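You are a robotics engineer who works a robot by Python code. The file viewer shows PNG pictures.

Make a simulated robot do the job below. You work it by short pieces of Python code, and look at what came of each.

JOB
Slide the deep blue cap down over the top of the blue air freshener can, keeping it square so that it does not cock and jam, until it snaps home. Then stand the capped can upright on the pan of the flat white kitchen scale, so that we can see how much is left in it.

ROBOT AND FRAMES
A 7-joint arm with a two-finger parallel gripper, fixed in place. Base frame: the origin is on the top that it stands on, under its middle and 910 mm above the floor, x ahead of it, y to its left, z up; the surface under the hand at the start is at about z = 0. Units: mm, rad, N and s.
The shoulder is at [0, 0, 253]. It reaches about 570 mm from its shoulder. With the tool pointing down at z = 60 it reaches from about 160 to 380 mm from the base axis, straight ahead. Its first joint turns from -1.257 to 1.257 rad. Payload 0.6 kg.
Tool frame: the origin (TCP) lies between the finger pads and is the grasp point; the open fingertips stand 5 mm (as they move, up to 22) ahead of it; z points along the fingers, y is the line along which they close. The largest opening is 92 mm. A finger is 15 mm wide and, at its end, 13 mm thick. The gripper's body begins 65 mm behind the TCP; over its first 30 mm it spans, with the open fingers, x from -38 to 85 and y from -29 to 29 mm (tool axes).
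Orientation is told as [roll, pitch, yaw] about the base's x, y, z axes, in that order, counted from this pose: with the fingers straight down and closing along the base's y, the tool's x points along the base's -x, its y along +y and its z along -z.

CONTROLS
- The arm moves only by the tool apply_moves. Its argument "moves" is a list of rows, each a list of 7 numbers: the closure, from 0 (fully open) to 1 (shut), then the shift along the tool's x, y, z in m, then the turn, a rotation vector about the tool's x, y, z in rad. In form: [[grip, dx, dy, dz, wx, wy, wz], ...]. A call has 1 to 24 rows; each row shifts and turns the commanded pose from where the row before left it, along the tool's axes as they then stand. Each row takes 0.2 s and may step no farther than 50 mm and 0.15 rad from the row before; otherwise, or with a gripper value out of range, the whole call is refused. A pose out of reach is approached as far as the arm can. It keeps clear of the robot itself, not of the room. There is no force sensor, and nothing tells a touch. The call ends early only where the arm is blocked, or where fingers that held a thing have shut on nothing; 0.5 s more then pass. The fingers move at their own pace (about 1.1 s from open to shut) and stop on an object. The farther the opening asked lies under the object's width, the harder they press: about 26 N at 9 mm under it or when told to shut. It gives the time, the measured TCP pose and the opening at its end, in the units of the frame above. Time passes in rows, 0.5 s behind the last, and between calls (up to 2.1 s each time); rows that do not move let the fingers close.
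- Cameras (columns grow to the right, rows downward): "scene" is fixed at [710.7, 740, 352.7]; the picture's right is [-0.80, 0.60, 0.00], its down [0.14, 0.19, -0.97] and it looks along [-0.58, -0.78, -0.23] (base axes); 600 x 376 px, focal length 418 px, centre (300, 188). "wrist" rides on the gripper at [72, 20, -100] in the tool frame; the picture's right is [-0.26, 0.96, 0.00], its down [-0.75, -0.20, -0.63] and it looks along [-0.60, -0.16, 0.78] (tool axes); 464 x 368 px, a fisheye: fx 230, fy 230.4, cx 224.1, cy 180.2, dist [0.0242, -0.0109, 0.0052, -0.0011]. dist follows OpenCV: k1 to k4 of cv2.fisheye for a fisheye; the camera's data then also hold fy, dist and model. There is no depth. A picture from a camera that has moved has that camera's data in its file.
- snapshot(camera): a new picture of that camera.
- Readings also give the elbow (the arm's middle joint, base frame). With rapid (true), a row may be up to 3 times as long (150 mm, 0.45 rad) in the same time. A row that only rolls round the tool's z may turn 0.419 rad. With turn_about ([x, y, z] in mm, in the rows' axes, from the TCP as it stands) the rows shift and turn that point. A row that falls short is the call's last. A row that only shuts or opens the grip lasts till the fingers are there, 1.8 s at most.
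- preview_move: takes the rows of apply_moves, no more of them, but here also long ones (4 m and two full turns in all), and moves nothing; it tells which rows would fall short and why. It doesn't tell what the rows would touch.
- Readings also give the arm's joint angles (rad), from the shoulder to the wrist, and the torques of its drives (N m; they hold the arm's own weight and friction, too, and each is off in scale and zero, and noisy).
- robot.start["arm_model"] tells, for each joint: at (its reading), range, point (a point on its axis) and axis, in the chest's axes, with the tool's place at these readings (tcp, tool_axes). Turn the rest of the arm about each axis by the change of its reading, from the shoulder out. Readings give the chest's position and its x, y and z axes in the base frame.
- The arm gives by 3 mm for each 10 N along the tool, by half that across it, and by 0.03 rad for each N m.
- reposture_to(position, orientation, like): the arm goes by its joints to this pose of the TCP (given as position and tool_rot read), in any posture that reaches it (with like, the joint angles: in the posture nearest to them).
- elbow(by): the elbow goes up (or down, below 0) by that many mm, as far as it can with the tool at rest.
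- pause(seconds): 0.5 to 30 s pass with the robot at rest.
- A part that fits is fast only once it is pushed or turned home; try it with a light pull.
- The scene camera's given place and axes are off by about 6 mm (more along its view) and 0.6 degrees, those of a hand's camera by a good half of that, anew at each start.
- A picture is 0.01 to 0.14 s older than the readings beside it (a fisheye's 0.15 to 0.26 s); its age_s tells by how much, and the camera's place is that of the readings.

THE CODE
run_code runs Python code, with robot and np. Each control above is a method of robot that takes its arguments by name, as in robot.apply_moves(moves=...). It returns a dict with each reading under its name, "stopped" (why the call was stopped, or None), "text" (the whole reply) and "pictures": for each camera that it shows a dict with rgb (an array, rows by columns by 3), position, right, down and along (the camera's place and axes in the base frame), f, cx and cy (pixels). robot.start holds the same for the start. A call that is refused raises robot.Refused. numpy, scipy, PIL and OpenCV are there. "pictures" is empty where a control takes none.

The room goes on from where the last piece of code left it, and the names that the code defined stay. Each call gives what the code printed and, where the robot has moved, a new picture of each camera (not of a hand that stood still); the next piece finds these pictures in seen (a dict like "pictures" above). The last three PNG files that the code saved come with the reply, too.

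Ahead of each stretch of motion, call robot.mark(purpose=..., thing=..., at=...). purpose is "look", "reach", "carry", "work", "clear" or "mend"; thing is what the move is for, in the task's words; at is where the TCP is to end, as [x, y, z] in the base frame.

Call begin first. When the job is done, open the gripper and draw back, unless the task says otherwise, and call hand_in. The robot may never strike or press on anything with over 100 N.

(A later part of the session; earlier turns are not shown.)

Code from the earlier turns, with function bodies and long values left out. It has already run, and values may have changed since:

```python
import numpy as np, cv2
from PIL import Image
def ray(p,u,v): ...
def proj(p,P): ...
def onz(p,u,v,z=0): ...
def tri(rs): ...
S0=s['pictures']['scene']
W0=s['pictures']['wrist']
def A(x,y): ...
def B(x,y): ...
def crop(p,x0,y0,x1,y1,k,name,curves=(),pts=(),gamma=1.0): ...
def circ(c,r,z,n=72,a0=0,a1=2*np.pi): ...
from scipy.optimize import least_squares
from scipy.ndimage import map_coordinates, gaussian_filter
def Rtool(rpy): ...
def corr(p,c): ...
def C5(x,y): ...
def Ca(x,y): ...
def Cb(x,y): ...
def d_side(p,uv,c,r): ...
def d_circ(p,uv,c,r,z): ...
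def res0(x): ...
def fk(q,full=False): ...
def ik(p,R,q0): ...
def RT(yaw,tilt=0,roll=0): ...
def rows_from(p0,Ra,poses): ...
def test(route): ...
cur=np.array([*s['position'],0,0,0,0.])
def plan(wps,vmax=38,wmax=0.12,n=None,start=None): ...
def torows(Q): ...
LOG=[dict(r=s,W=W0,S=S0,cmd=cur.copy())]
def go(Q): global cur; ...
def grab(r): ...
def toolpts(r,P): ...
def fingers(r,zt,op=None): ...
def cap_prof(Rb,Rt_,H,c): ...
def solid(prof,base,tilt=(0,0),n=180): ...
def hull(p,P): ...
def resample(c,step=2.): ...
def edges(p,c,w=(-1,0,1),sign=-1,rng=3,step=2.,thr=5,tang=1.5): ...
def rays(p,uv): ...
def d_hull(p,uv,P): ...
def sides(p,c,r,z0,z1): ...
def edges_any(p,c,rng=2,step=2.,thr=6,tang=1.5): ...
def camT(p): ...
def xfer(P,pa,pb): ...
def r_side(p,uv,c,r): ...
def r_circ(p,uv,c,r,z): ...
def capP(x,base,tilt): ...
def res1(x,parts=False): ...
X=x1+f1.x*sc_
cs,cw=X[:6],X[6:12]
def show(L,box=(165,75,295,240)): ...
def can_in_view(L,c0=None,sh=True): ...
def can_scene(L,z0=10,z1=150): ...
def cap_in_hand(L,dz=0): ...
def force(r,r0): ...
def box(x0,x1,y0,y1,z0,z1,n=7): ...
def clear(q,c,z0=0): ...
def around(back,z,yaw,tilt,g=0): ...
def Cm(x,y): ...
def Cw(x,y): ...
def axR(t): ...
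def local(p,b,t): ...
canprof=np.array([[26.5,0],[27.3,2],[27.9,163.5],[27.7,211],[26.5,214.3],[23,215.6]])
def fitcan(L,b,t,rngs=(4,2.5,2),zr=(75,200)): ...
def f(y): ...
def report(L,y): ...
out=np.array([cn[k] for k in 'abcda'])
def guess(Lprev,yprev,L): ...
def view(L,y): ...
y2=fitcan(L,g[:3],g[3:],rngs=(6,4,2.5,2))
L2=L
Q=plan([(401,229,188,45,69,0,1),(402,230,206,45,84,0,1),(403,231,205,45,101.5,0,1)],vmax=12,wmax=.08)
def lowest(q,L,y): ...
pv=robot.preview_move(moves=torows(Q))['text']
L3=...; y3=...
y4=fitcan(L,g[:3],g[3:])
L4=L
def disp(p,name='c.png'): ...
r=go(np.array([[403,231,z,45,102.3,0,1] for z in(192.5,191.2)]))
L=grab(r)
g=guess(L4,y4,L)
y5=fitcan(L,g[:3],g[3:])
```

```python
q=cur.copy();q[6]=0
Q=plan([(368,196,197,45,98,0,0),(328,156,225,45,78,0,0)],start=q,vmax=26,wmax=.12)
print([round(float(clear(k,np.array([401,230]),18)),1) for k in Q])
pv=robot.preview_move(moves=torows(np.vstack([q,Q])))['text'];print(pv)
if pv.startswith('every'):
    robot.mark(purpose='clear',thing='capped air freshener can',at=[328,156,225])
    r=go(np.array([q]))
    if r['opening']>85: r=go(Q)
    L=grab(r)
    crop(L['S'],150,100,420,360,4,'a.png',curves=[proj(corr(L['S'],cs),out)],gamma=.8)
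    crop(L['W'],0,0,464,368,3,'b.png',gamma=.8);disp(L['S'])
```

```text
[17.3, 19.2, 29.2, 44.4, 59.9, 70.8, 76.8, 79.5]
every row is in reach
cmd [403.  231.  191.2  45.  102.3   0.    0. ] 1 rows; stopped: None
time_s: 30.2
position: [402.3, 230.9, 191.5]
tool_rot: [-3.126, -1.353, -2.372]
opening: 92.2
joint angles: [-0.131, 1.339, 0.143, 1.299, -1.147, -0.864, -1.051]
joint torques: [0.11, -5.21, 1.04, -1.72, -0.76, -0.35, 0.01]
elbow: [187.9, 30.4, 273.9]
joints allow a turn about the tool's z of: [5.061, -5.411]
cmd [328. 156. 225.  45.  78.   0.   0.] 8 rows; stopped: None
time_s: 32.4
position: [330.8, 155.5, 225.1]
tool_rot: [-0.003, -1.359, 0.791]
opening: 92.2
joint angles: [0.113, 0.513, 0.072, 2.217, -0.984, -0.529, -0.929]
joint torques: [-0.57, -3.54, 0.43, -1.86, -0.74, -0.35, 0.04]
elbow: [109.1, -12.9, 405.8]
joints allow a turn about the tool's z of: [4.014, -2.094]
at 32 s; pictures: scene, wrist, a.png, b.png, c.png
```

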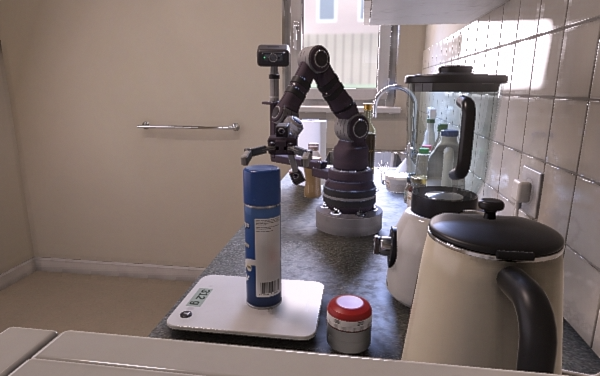

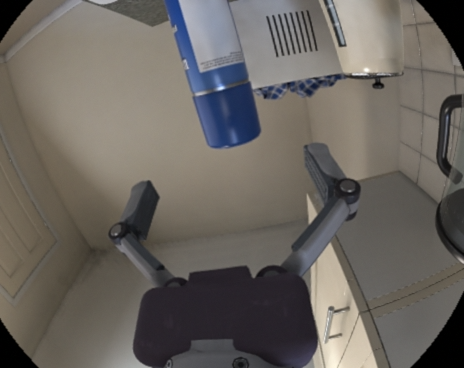

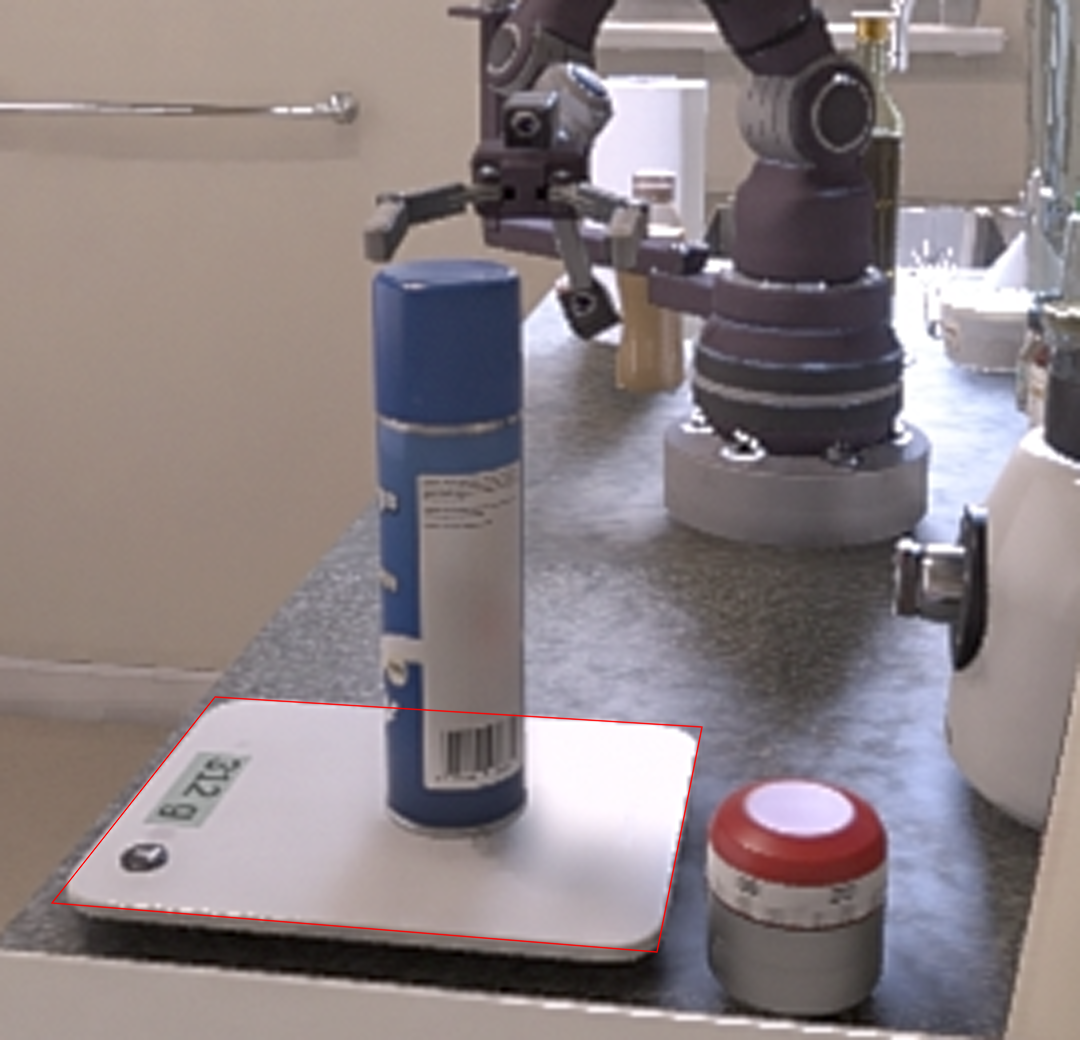

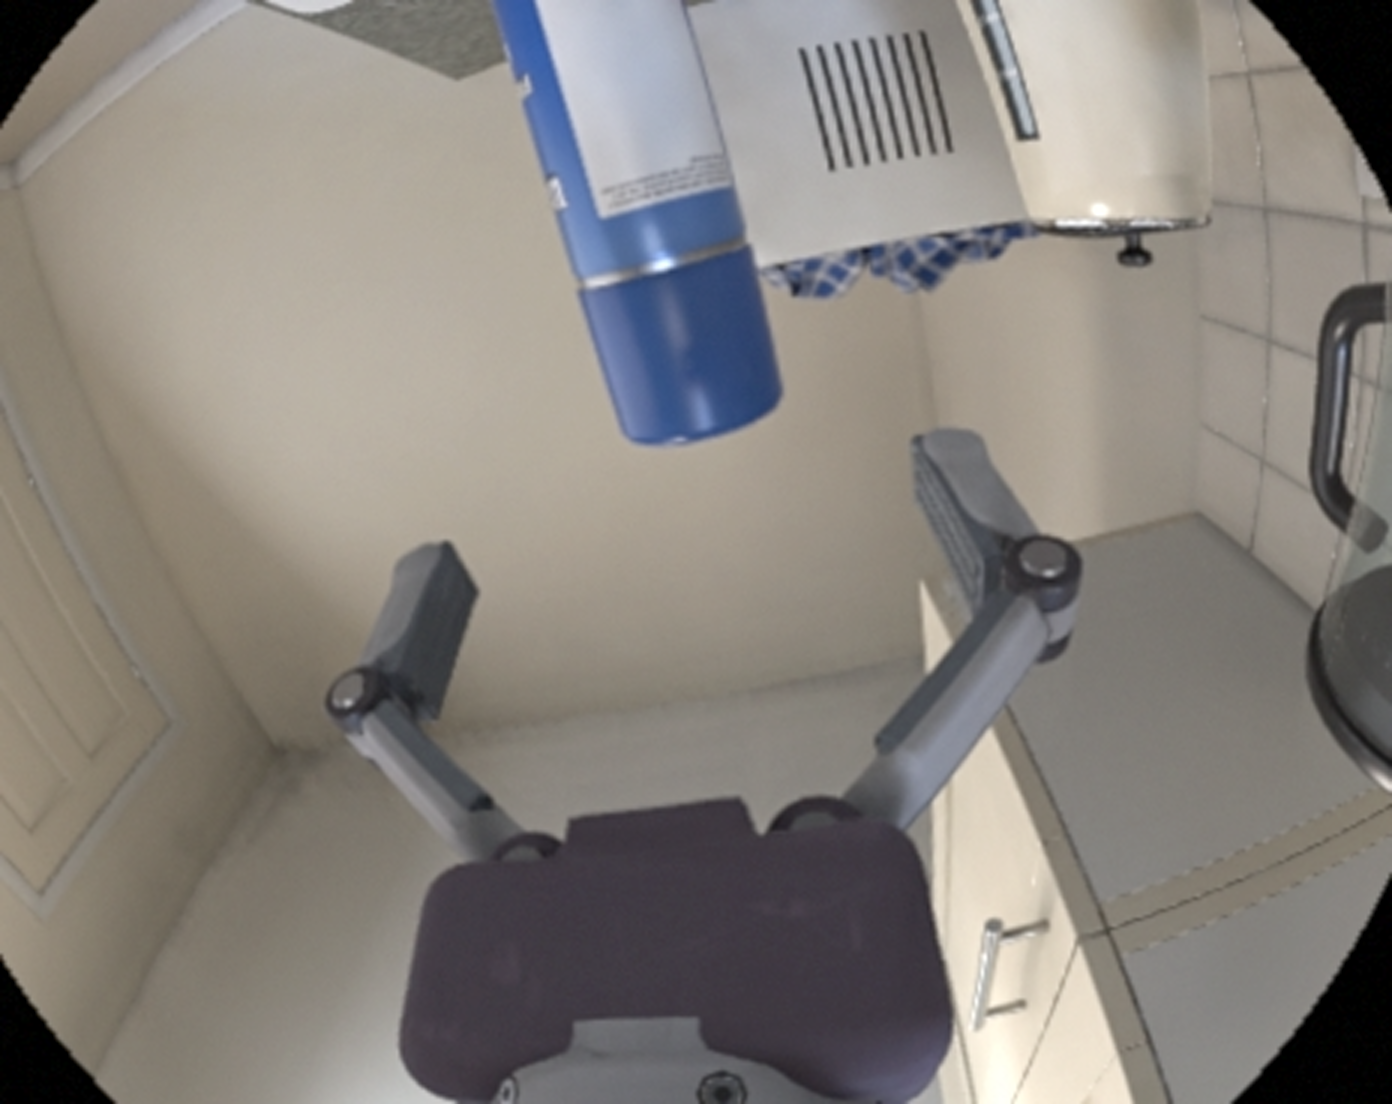

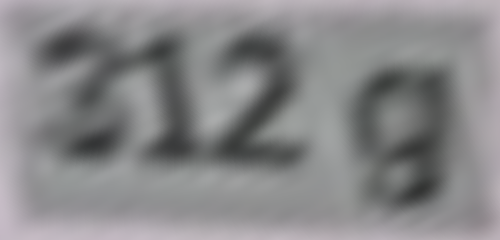

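```python
crop(seen['wrist'],175,50,275,155,11,'a.png',gamma=.8)
a=S0['rgb'].astype(float);b=seen['scene']['rgb'].astype(float);b*=np.median(a/(b+1e-3))
Image.fromarray(np.clip(np.abs(a-b)*4,0,255).astype(np.uint8)).resize((1200,752)).save('b.png')
crop(seen['scene'],235,158,292,315,7,'c.png',gamma=.7)
```

```text
at 32 s; pictures: a.png, b.png, c.png
```

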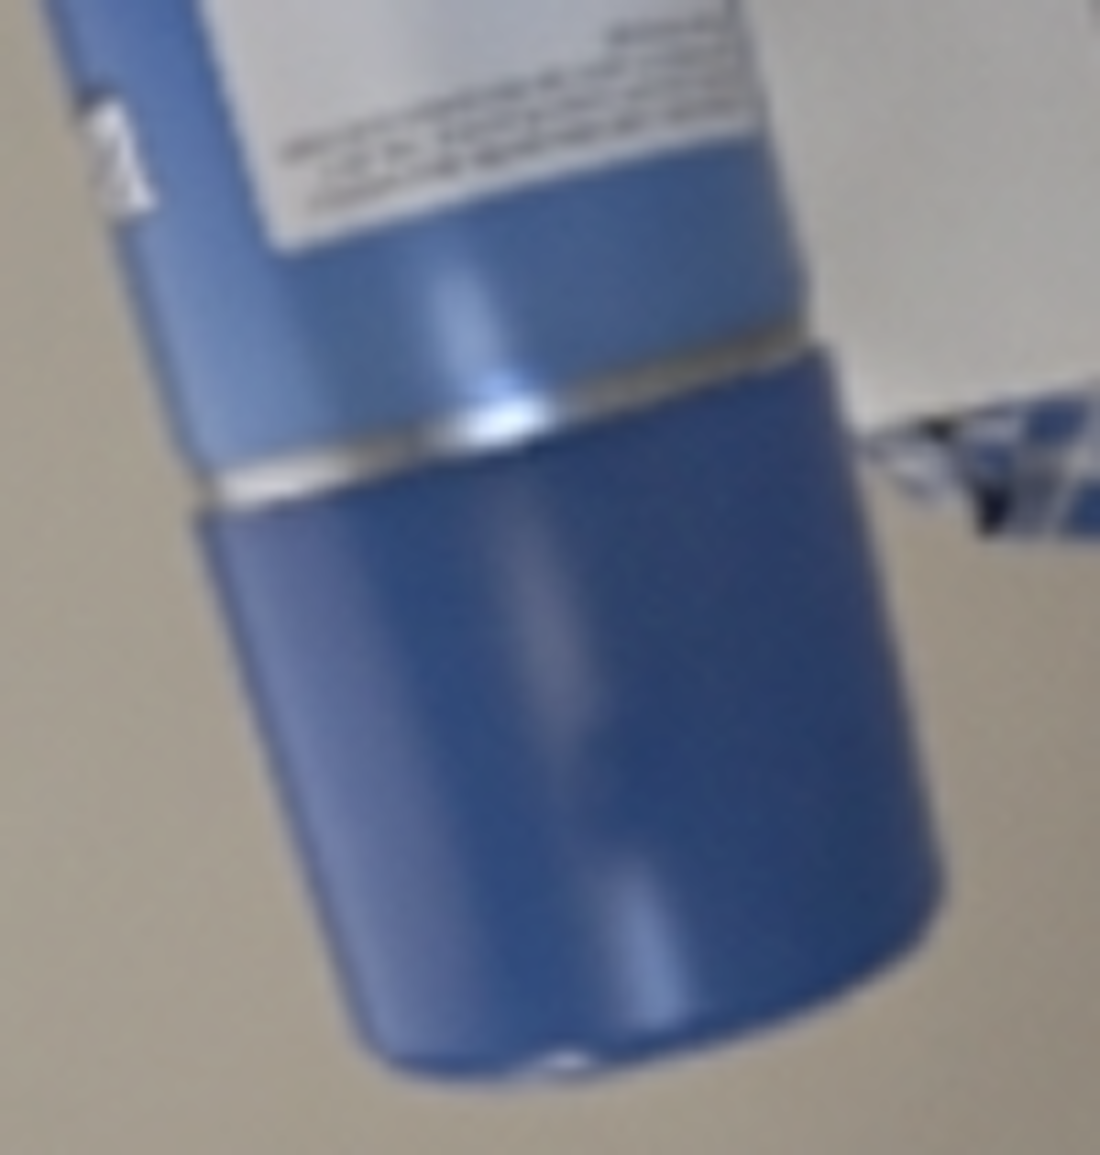

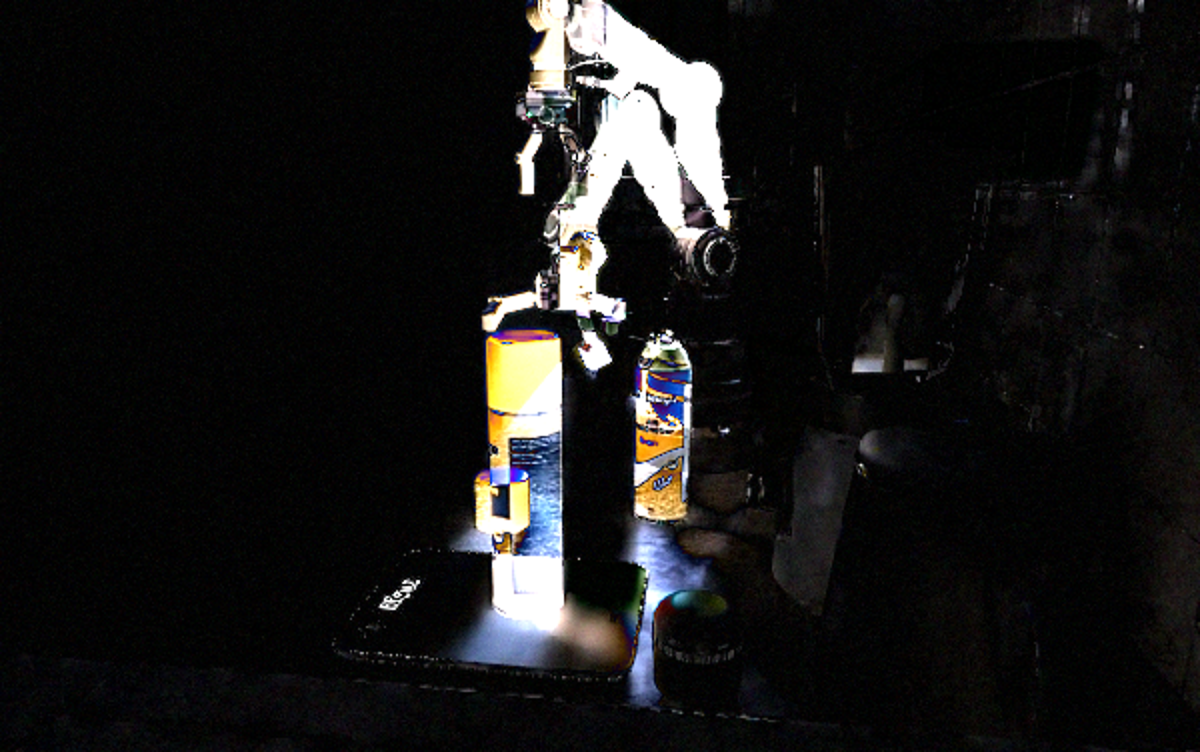

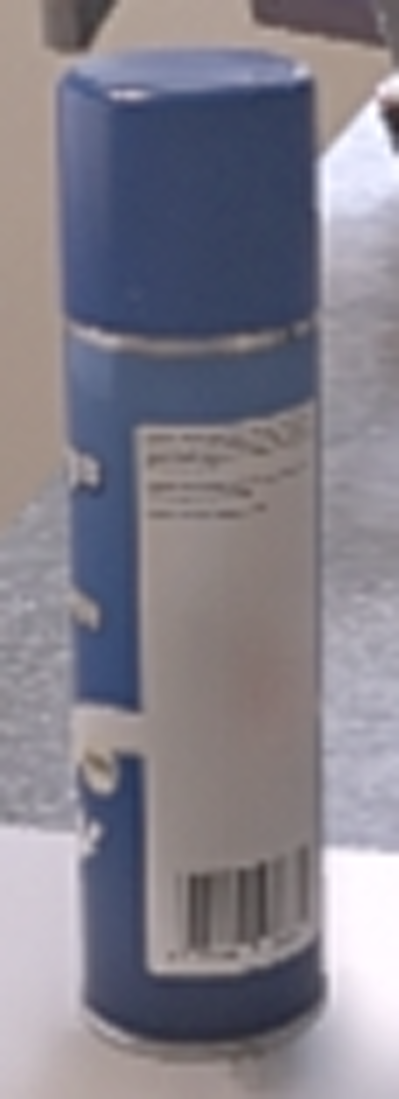

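```python
def profile(p,c,zs,r=27.4,da=.35,off=0):
    o=p['position'][:2];a=np.arctan2(*(o-c)[::-1])+off;res=[]
    for z in zs:
        uv=proj(p,circ(c,r,z,41,a-da,a+da))
        res.append([map_coordinates(p['rgb'][...,k].astype(float),[uv[:,1],uv[:,0]],order=3).mean() for k in range(3)])
    return np.array(res)
def unwrap(p,c,z0,r=27.4):
    o=p['position'][:2];a=np.arctan2(*(o-c)[::-1]);A_,Z=np.meshgrid(np.linspace(a-1.2,a+1.2,900),np.linspace(z0+16,z0-5,252))
    uv=proj(p,np.stack([c[0]+r*np.cos(A_),c[1]+r*np.sin(A_),Z],-1).reshape(-1,3)).reshape(252,900,2).astype(np.float32)
    return (255*(cv2.remap(p['rgb'],uv[...,0],uv[...,1],cv2.INTER_CUBIC)/255.)**.7).astype(np.uint8)
Wf=corr(seen['wrist'],cw);Sf=corr(seen['scene'],cs);cf=np.array([401.,230.])
for rng in(4,2,2):
    es=np.vstack([edges_any(seen['wrist'],k,rng=rng) for k in sides(Wf,cf,27.4,125,175)[0]])
    cf=least_squares(lambda y:r_side(Wf,es,y,27.4),cf,loss='soft_l1',f_scale=.3).x
print(cf,Wf['position'])
dz=np.arange(-3,13,.5);c0=X[23:25]
T=np.c_[dz,profile(corr(S0,cs),c0,161.6+dz)[:,[0,2]],profile(corr(W0,cw),c0,161.6+dz)[:,[0,2]],profile(Sf,np.array([400.5,230.5]),180+dz)[:,[0,2]],profile(Wf,cf,180+dz,off=.7,da=.2)[:,[0,2]],profile(Wf,cf,180+dz,off=-.7,da=.2)[:,[0,2]]]
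print(T.round(1))
Image.fromarray(np.vstack([unwrap(corr(S0,cs),c0,161.6),unwrap(corr(LOG[4]['S'],cs),c0,161.6),unwrap(corr(W0,cw),c0,161.6),unwrap(Sf,np.array([400.5,230.5]),180),unwrap(Wf,cf,180)])).save('a.png')
```

```text
[398.898 227.71 ] [233.561  86.934 170.49 ]
[[ -3.   47.4  79.4  61.7 123.1  41.7  73.7  88.4 153.6  43.7  94.6]
 [ -2.5  48.5  77.   62.1 119.1  41.8  72.2  89.6 149.2  44.3  90.3]
 [ -2.   51.   75.4  62.6 114.9  41.9  70.   94.6 145.3  45.9  84.3]
 [ -1.5  55.5  75.1  63.3 110.9  42.6  67.5 106.5 145.7  48.3  76.9]
 [ -1.   61.8  76.4  64.4 107.2  44.5  65.4 125.4 152.7  52.   69.9]
 [ -0.5  69.7  79.   65.9 103.8  48.5  64.7 146.2 163.2  57.1  66. ]
 [  0.   78.4  82.7  67.9 101.1  55.1  66.3 163.1 173.1  62.6  66.1]
 [  0.5  87.3  87.   70.6  99.2  64.3  70.8 173.9 181.3  66.6  70. ]
 [  1.   95.5  91.1  73.9  98.1  75.3  78.1 172.2 181.8  66.3  74.5]
 [  1.5 101.8  94.   77.8  98.   85.1  85.6 148.7 164.4  58.5  75.1]
 [  2.  105.2  94.6  82.3  98.7  89.8  89.7 110.6 135.2  45.6  72.5]
 [  2.5 104.5  92.   87.2 100.1  86.5  87.8  79.3 114.   35.   72.1]
 [  3.  100.3  86.4  92.4 102.2  76.4  80.8  64.5 108.5  29.9  74.7]
 [  3.5  94.2  79.5  97.7 104.7  63.   71.6  61.2 112.3  28.5  78.1]
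 [  4.   88.1  73.  102.8 107.5  50.   63.4  61.4 116.7  28.6  80.6]
 [  4.5  83.7  68.5 107.6 110.4  39.6  57.9  61.4 118.9  29.1  82. ]
 [  5.   81.7  66.5 111.8 113.1  32.9  55.8  62.  120.5  29.9  82.8]
 [  5.5  81.3  66.3 115.4 115.4  29.9  56.7  62.8 121.9  30.4  83.2]
 [  6.   81.8  66.9 118.2 117.1  29.4  59.3  63.1 122.5  30.1  82.9]
 [  6.5  82.3  67.7 120.1 118.2  29.9  62.1  63.1 122.8  29.7  82.6]
 [  7.   82.6  68.1 121.  118.5  30.3  64.1  63.4 123.1  29.7  82.3]
 [  7.5  82.6  68.3 121.  118.1  30.3  65.1  63.8 123.4  29.7  81.9]
 [  8.   82.5  68.4 120.3 117.1  30.2  65.4  64.2 123.7  30.   82. ]
 [  8.5  82.3  68.4 118.9 115.5  30.1  65.6  64.1 123.7  30.3  82.1]
 [  9.   82.3  68.5 117.1 113.6  30.   65.5  64.1 123.6  30.3  81.8]
 [  9.5  82.3  68.6 115.  111.4  30.   65.4  64.5 123.9  29.9  81.4]
 [ 10.   82.3  68.7 112.8 109.2  30.   65.3  65.1 124.4  29.8  81.2]
 [ 10.5  82.3  68.8 110.6 106.9  30.   65.3  65.2 124.5  30.   81.4]
 [ 11.   82.4  68.9 108.5 104.7  30.   65.3  65.2 124.4  29.6  81.2]
 [ 11.5  82.6  69.1 106.6 102.7  30.   65.3  65.4 124.3  29.1  80.9]
 [ 12.   82.9  69.4 104.9 100.9  30.   65.4  65.4 124.4  29.1  80.9]
 [ 12.5  83.2  69.9 103.6  99.4  30.1  65.4  65.4 124.8  28.9  80.8]]
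at 32 s; pictures: a.png
```

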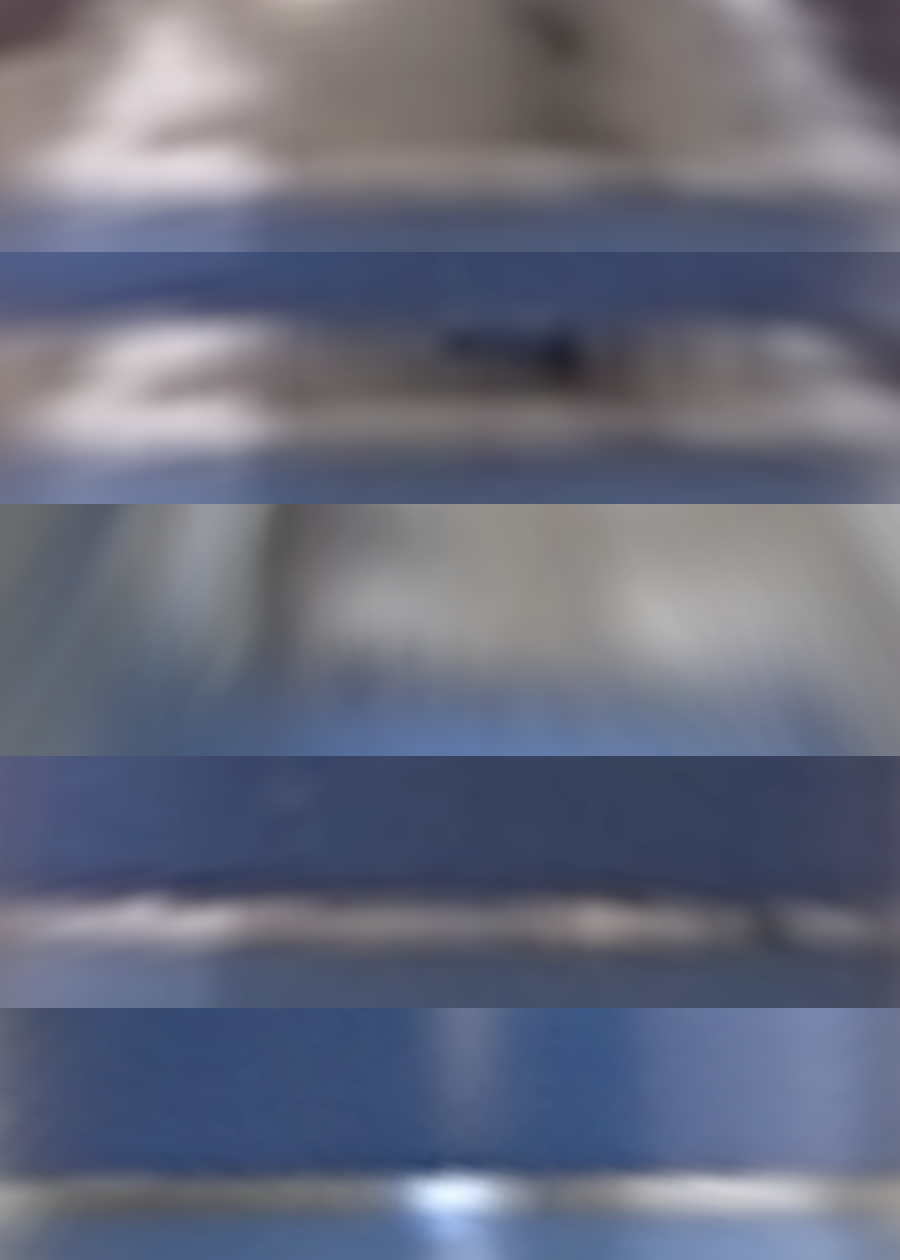

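Request:
hand_in()

```text
Handed in.
```

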